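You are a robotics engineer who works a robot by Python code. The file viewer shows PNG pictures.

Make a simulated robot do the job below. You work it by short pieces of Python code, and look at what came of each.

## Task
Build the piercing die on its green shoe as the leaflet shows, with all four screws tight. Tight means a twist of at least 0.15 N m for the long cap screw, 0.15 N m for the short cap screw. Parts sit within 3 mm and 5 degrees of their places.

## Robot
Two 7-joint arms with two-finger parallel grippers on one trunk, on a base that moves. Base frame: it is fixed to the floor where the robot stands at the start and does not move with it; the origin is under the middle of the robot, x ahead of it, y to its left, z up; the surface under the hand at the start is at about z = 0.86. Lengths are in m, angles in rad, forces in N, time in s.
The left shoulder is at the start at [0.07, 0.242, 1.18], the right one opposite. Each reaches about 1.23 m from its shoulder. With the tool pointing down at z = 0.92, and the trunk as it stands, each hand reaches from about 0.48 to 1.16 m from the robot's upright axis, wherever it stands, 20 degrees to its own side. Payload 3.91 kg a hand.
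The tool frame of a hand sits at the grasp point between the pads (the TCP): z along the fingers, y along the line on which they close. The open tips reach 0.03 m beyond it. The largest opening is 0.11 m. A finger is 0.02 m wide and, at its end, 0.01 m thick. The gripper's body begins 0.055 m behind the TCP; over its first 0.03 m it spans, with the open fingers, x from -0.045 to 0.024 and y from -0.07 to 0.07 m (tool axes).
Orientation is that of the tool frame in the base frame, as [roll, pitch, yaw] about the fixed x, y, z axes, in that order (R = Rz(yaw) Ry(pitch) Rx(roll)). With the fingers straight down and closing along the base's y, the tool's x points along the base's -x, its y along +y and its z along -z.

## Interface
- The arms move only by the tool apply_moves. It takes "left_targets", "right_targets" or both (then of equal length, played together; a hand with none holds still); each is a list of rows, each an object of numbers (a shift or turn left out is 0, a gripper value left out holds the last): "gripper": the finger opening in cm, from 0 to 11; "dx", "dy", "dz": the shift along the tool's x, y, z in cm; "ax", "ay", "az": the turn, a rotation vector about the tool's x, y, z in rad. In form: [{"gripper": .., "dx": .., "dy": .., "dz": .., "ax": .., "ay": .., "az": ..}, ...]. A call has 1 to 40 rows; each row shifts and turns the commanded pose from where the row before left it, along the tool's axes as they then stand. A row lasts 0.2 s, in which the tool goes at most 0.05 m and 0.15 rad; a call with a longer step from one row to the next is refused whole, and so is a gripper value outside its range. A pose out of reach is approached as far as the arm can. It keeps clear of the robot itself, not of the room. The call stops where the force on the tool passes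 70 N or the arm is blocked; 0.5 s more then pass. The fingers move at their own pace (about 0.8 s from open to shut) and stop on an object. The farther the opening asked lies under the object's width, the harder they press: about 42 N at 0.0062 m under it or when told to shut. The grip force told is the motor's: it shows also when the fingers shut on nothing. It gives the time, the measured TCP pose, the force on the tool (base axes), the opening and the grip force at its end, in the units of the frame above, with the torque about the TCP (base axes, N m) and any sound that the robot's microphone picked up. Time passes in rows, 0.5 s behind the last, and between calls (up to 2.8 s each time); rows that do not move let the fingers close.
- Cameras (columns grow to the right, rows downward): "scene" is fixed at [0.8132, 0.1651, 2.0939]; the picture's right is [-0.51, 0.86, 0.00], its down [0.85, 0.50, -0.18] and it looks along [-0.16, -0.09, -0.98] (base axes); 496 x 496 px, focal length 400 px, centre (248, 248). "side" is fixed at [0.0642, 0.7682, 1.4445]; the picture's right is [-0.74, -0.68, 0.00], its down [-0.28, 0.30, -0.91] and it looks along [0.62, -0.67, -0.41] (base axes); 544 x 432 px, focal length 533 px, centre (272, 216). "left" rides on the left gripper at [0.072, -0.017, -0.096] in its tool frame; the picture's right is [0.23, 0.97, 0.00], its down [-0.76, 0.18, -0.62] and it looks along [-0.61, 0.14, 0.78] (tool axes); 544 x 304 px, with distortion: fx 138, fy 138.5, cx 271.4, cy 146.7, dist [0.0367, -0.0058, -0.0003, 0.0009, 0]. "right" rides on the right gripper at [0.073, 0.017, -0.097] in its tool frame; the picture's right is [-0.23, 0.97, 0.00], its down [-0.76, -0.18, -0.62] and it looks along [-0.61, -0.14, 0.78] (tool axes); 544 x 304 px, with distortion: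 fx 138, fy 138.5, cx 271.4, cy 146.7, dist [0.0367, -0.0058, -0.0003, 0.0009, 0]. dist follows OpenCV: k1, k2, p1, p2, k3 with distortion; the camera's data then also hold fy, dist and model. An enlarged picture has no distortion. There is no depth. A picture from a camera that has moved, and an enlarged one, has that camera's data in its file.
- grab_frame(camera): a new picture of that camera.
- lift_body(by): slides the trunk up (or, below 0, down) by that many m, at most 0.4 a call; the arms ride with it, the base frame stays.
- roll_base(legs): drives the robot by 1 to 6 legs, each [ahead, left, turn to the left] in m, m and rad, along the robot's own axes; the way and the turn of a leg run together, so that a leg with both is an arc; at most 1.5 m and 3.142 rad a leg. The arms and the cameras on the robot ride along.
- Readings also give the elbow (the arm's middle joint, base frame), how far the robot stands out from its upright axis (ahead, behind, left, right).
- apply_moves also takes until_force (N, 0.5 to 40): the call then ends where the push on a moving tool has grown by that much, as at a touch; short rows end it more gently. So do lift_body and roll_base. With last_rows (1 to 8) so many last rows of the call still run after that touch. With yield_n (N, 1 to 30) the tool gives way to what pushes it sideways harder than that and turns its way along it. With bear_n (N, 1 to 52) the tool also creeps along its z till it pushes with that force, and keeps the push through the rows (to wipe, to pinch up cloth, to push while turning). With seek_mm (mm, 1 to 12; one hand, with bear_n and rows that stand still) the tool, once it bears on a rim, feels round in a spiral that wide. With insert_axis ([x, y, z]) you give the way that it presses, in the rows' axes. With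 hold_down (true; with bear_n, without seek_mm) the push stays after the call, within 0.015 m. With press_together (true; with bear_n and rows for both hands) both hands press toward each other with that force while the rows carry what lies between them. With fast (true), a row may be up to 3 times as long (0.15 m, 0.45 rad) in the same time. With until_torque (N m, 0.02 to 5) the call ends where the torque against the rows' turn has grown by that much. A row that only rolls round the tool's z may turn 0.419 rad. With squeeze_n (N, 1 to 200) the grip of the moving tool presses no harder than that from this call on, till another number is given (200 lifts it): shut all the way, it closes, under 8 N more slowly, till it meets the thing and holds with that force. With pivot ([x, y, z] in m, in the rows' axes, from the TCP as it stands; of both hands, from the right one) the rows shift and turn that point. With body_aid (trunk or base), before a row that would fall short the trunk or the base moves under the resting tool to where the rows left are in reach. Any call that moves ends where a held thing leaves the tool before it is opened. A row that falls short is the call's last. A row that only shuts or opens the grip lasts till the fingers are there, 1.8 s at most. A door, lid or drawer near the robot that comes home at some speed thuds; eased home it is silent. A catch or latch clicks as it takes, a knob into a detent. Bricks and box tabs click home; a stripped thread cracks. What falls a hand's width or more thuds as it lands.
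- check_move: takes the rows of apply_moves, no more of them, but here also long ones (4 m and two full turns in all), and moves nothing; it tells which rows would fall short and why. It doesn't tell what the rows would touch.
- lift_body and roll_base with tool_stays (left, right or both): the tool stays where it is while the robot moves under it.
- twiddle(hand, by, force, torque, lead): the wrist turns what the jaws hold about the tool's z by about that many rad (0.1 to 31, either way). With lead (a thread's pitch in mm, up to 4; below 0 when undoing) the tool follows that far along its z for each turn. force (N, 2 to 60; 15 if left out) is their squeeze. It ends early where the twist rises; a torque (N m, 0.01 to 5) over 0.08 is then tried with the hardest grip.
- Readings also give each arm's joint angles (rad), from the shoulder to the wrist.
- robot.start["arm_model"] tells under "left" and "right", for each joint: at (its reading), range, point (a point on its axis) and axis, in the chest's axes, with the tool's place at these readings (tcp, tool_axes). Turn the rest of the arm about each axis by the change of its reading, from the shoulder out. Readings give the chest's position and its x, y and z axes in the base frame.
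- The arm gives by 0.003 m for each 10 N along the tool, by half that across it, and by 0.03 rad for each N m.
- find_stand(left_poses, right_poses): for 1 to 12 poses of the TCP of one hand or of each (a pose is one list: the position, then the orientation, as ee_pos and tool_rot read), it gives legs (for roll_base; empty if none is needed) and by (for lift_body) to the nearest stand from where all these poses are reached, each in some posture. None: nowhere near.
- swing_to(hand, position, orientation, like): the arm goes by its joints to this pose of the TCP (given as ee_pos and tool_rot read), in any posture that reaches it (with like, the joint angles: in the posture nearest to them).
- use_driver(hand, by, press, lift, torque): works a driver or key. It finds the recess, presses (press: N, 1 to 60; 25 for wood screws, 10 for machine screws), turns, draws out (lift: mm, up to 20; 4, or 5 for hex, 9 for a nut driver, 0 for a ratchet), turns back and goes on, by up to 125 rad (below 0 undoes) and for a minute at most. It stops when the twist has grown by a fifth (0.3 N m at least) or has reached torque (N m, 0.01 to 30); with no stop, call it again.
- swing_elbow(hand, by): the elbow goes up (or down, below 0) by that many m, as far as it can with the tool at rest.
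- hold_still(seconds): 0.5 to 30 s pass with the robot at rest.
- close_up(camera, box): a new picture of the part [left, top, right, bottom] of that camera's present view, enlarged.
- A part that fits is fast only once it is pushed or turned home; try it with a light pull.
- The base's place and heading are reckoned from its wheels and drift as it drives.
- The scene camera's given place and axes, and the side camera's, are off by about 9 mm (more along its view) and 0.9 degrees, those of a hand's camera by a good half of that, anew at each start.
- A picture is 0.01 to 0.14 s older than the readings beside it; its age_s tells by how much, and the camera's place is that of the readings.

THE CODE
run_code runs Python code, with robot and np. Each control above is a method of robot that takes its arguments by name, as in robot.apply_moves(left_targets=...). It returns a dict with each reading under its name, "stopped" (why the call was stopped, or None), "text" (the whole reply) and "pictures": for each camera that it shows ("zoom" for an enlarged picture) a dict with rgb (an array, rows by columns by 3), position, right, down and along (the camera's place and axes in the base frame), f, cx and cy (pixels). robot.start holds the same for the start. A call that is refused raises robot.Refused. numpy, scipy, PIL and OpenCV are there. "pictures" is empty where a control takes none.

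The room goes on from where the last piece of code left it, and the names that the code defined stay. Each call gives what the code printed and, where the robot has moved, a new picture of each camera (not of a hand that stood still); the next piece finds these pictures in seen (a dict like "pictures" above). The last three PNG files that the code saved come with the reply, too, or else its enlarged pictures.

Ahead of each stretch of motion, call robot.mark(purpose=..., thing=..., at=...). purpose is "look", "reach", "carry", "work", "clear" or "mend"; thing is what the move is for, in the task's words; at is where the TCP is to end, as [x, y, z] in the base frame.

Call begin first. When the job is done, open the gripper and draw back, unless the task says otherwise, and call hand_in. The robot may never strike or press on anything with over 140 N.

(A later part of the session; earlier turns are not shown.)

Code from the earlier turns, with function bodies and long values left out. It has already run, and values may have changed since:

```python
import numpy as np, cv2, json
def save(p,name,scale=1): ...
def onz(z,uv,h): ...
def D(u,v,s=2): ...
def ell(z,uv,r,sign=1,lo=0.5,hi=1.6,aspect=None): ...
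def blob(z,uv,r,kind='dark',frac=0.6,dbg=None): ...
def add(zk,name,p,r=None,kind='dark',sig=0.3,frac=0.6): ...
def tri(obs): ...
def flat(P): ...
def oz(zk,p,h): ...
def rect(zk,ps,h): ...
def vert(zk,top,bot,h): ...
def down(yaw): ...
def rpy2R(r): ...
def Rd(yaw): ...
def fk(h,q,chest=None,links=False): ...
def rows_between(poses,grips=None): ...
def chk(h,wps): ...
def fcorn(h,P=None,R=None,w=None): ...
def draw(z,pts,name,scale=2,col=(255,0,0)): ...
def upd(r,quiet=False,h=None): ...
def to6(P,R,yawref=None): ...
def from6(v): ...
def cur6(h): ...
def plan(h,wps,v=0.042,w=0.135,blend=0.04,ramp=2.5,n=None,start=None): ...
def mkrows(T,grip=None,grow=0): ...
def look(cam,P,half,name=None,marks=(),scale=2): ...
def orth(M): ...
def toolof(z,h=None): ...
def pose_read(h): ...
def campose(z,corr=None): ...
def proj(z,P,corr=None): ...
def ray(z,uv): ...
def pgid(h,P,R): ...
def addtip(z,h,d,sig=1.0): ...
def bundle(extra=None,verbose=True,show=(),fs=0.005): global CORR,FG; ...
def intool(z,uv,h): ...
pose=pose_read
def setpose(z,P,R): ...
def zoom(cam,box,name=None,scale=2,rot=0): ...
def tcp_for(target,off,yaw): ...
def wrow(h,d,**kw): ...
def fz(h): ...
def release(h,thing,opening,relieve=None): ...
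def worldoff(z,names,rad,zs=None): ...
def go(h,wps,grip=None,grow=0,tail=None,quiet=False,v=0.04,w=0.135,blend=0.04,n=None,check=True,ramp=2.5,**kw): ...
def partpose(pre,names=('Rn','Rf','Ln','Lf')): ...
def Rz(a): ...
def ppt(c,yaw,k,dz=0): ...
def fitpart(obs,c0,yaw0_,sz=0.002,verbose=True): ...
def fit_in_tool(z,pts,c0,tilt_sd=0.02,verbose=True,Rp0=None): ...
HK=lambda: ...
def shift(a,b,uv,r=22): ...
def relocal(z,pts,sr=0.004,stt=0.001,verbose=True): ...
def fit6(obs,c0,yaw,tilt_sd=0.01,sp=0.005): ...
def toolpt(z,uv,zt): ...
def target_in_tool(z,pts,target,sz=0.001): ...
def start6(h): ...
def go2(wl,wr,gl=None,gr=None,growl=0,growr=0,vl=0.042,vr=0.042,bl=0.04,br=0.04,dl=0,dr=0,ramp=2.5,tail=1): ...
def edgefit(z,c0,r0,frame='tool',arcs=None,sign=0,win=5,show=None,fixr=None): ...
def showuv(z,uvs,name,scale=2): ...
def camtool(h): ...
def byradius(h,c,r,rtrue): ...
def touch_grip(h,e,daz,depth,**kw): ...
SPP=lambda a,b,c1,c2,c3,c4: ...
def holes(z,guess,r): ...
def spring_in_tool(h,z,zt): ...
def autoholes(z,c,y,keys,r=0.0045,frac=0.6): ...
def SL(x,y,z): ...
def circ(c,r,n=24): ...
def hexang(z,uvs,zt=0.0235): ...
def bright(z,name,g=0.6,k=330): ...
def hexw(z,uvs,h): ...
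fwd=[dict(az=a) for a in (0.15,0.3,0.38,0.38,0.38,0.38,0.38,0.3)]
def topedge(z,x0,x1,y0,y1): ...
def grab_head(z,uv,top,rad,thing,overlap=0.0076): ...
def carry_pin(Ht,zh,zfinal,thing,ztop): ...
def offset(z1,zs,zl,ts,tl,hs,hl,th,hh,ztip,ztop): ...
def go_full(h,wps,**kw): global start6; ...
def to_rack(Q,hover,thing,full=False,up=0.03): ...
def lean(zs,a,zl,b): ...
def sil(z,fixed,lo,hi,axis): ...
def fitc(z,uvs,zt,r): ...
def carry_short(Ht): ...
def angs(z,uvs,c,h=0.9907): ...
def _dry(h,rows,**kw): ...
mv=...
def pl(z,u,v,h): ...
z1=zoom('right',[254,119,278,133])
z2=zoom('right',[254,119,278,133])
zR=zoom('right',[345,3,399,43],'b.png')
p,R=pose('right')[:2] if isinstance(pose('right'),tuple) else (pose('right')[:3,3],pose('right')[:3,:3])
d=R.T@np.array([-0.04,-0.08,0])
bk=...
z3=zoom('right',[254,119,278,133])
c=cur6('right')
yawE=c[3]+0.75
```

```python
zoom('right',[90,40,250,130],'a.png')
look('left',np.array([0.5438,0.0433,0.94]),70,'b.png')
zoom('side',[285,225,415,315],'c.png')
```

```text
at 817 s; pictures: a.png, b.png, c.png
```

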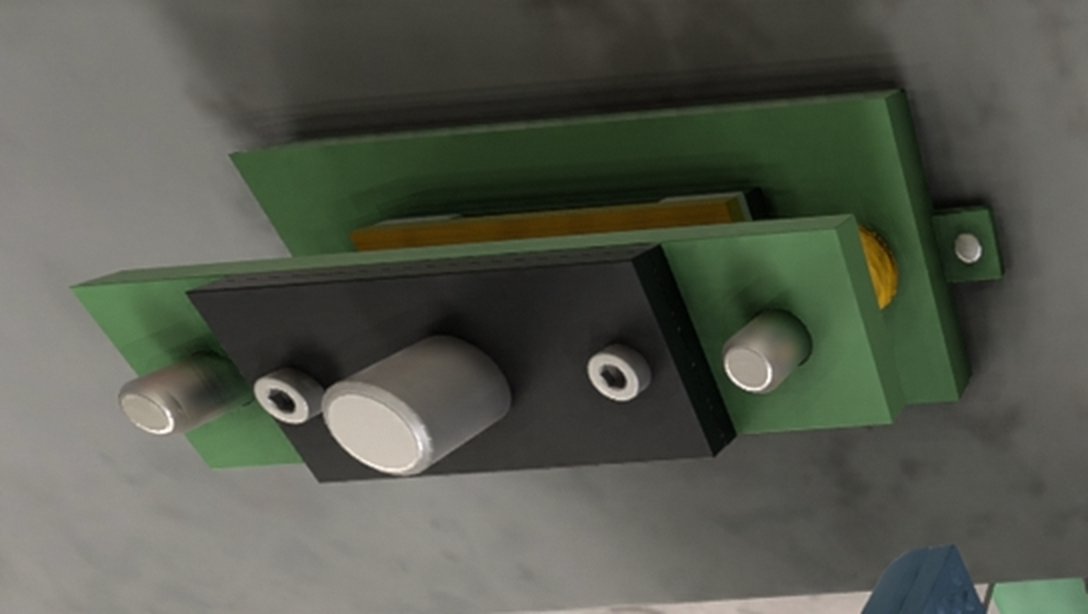

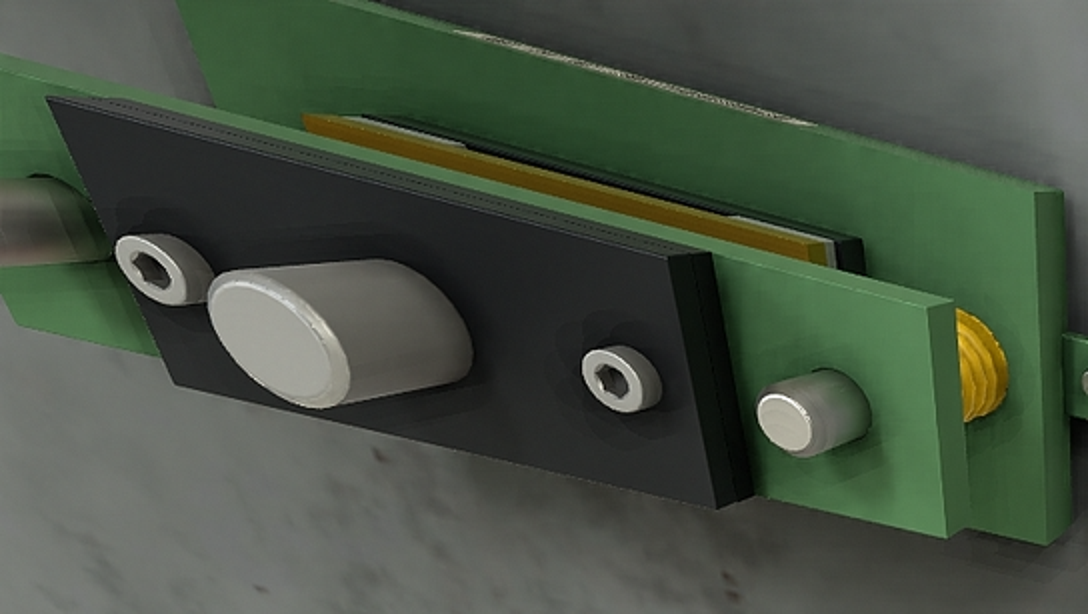

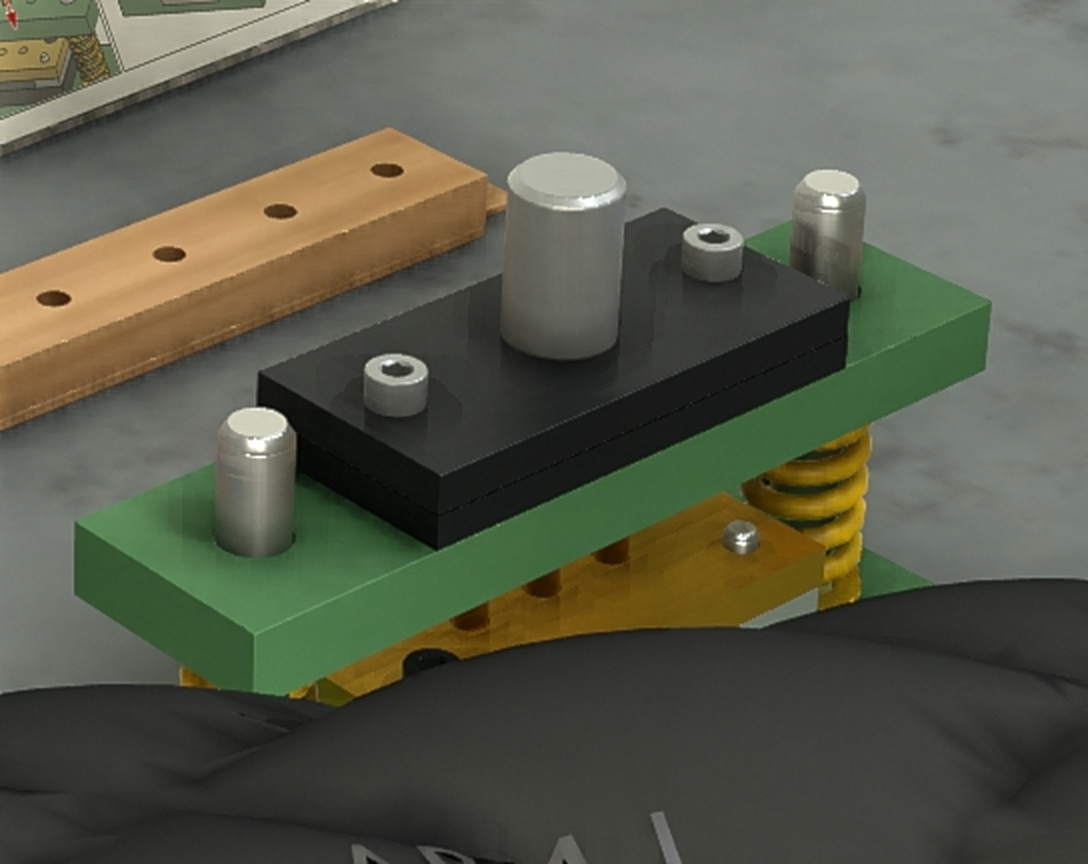

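```python
zoom('side',[250,100,390,240],'a.png')
zoom('side',[325,160,385,210],'b.png')
zoom('scene',[0,190,170,345],'c.png',rot=2)
```

```text
at 817 s; pictures: a.png, b.png, c.png
```

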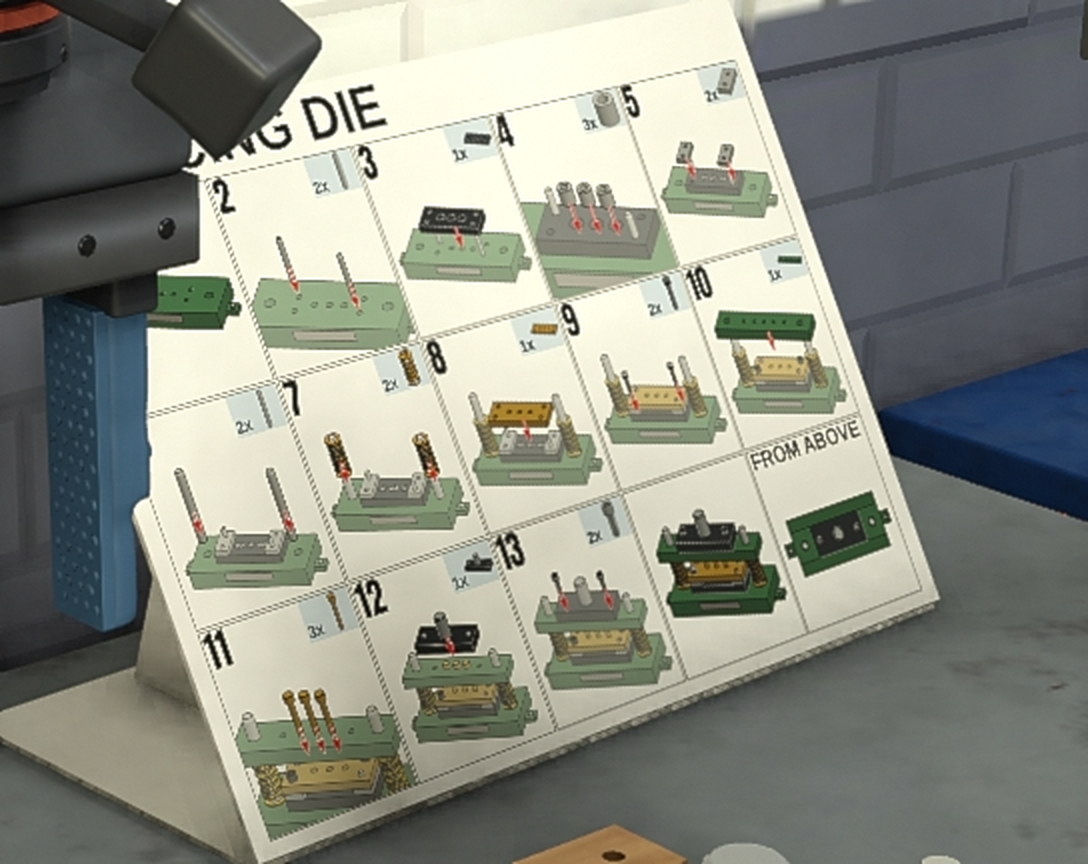

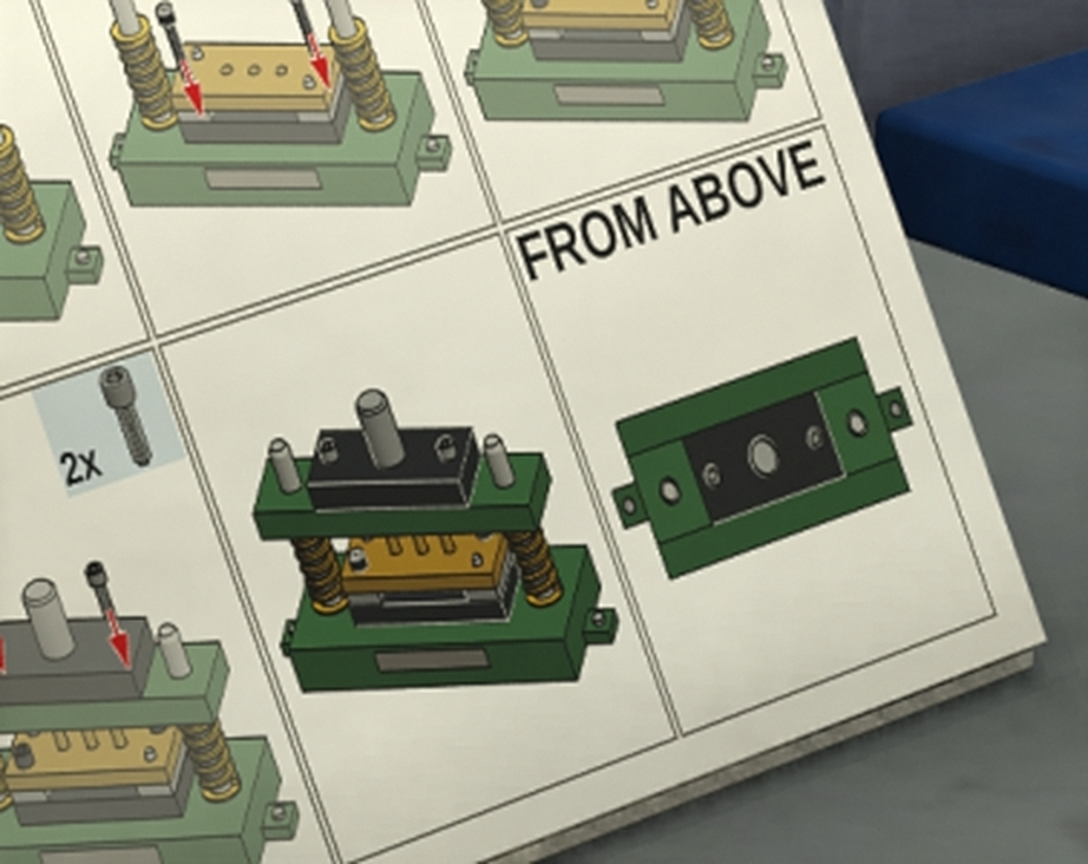

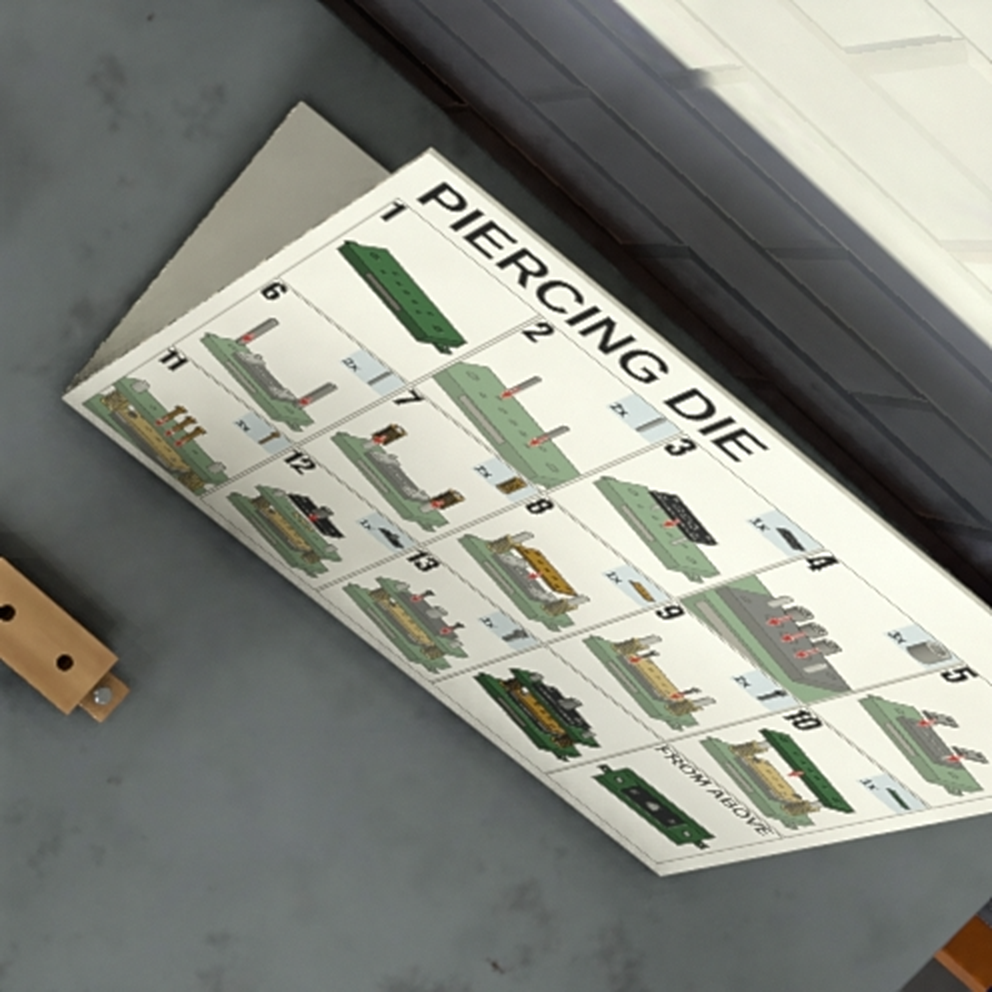

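```python
from PIL import Image
zs=zoom('side',[285,225,415,315])
# heights of left and right pillar tops over the top shoe, and of the two heads, from the side picture
def hgt(z,ub,ut,h0):
    B=pl(z,*ub,h0); uv=D(*ut)
    d=np.array(z['along'])+np.array(z['right'])*(uv[0]-z['cx'])/z['f']+np.array(z['down'])*(uv[1]-z['cy'])/z['f']
    p=np.array(z['position']); t=np.dot(B[:2]-p[:2],d[:2])/np.dot(d[:2],d[:2]); return (p[2]+t*d[2]-h0)*1000
print('pillar L',hgt(zs,(255,537),(256,421),0.9655),'pillar R',hgt(zs,(826,287),(830,182),0.9655))
print('head L',hgt(zs,(396,401),(396,369),0.9835),'head R',hgt(zs,(712,267),(713,237),0.9835))
a=robot.start['pictures']['scene']['rgb']; b=robot.grab_frame(camera='scene')['pictures']['scene']['rgb']
Image.fromarray(np.hstack([a,b]).astype('uint8')).resize((1984,992),Image.LANCZOS).save('a.png')
```

```text
pillar L 27.15185047353197 pillar R 26.420901563091405
head L 7.553790709011965 head R 7.378686433208825
at 817 s; pictures: a.png
```

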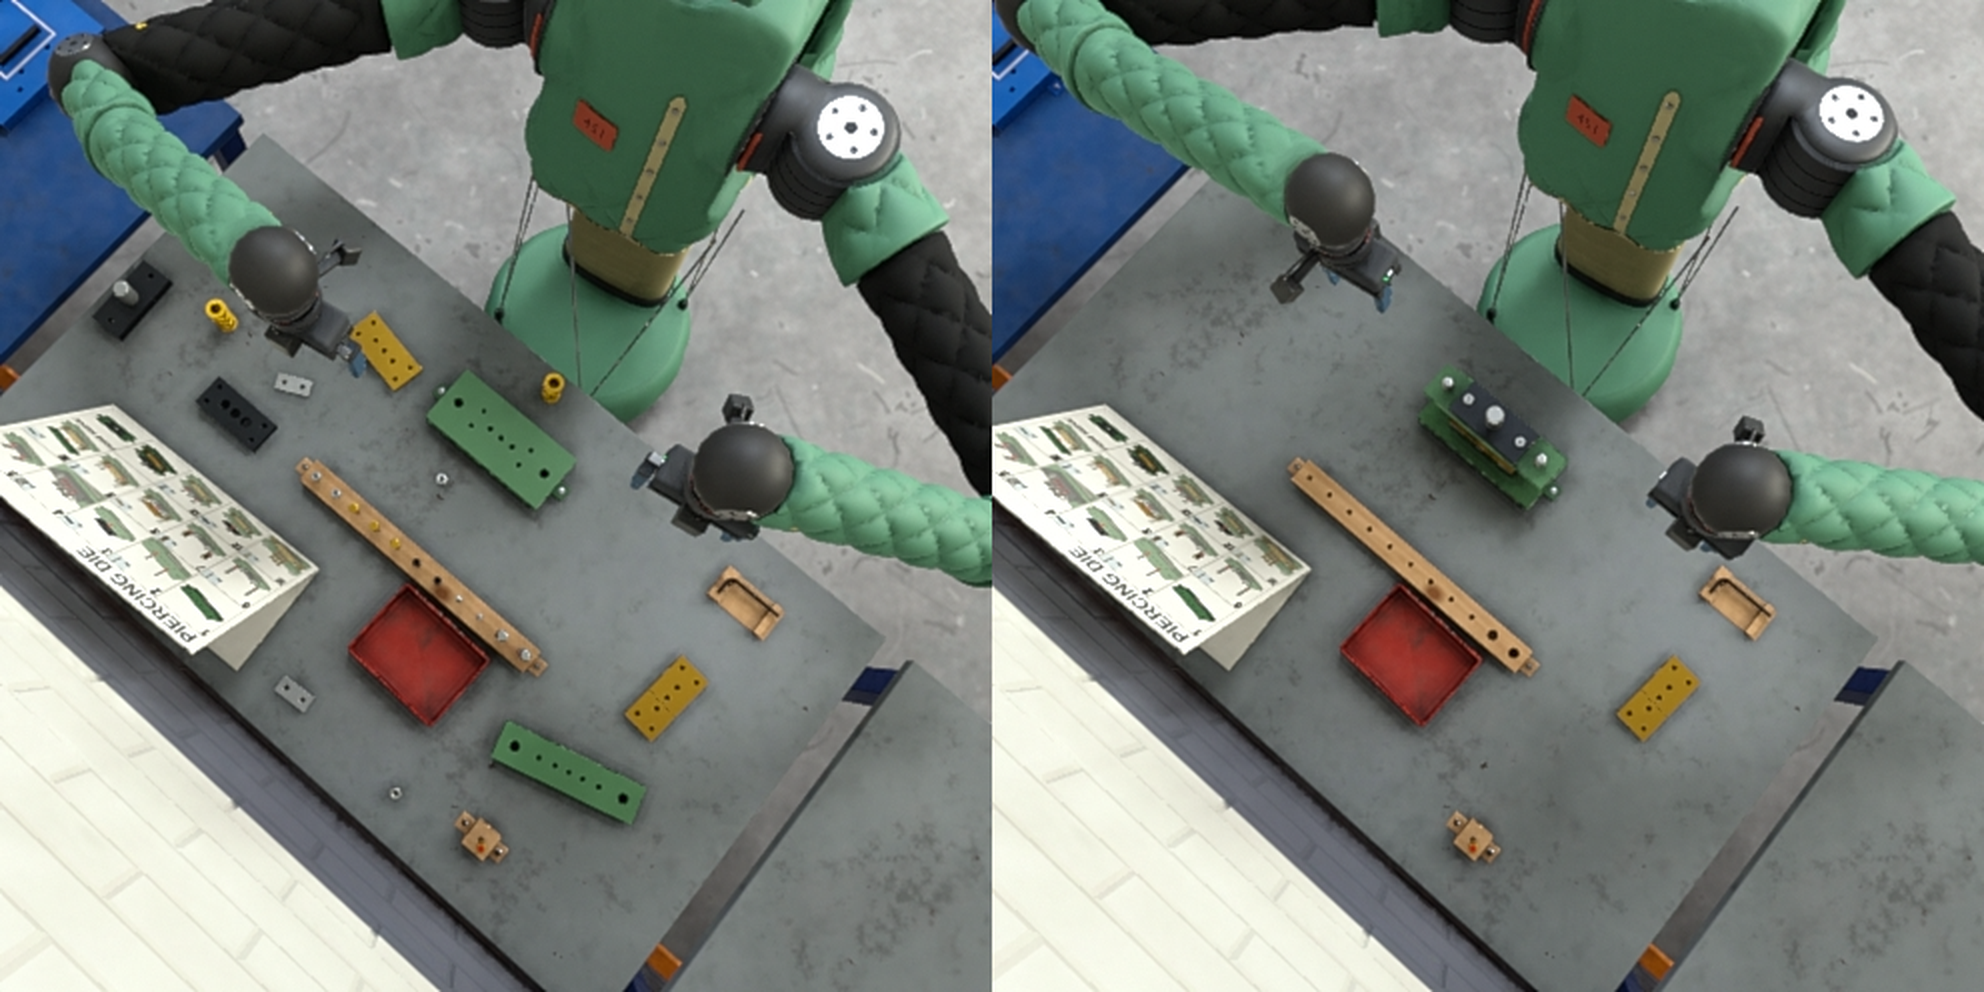

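Request:
hand_in()

```text
Handed in.
```

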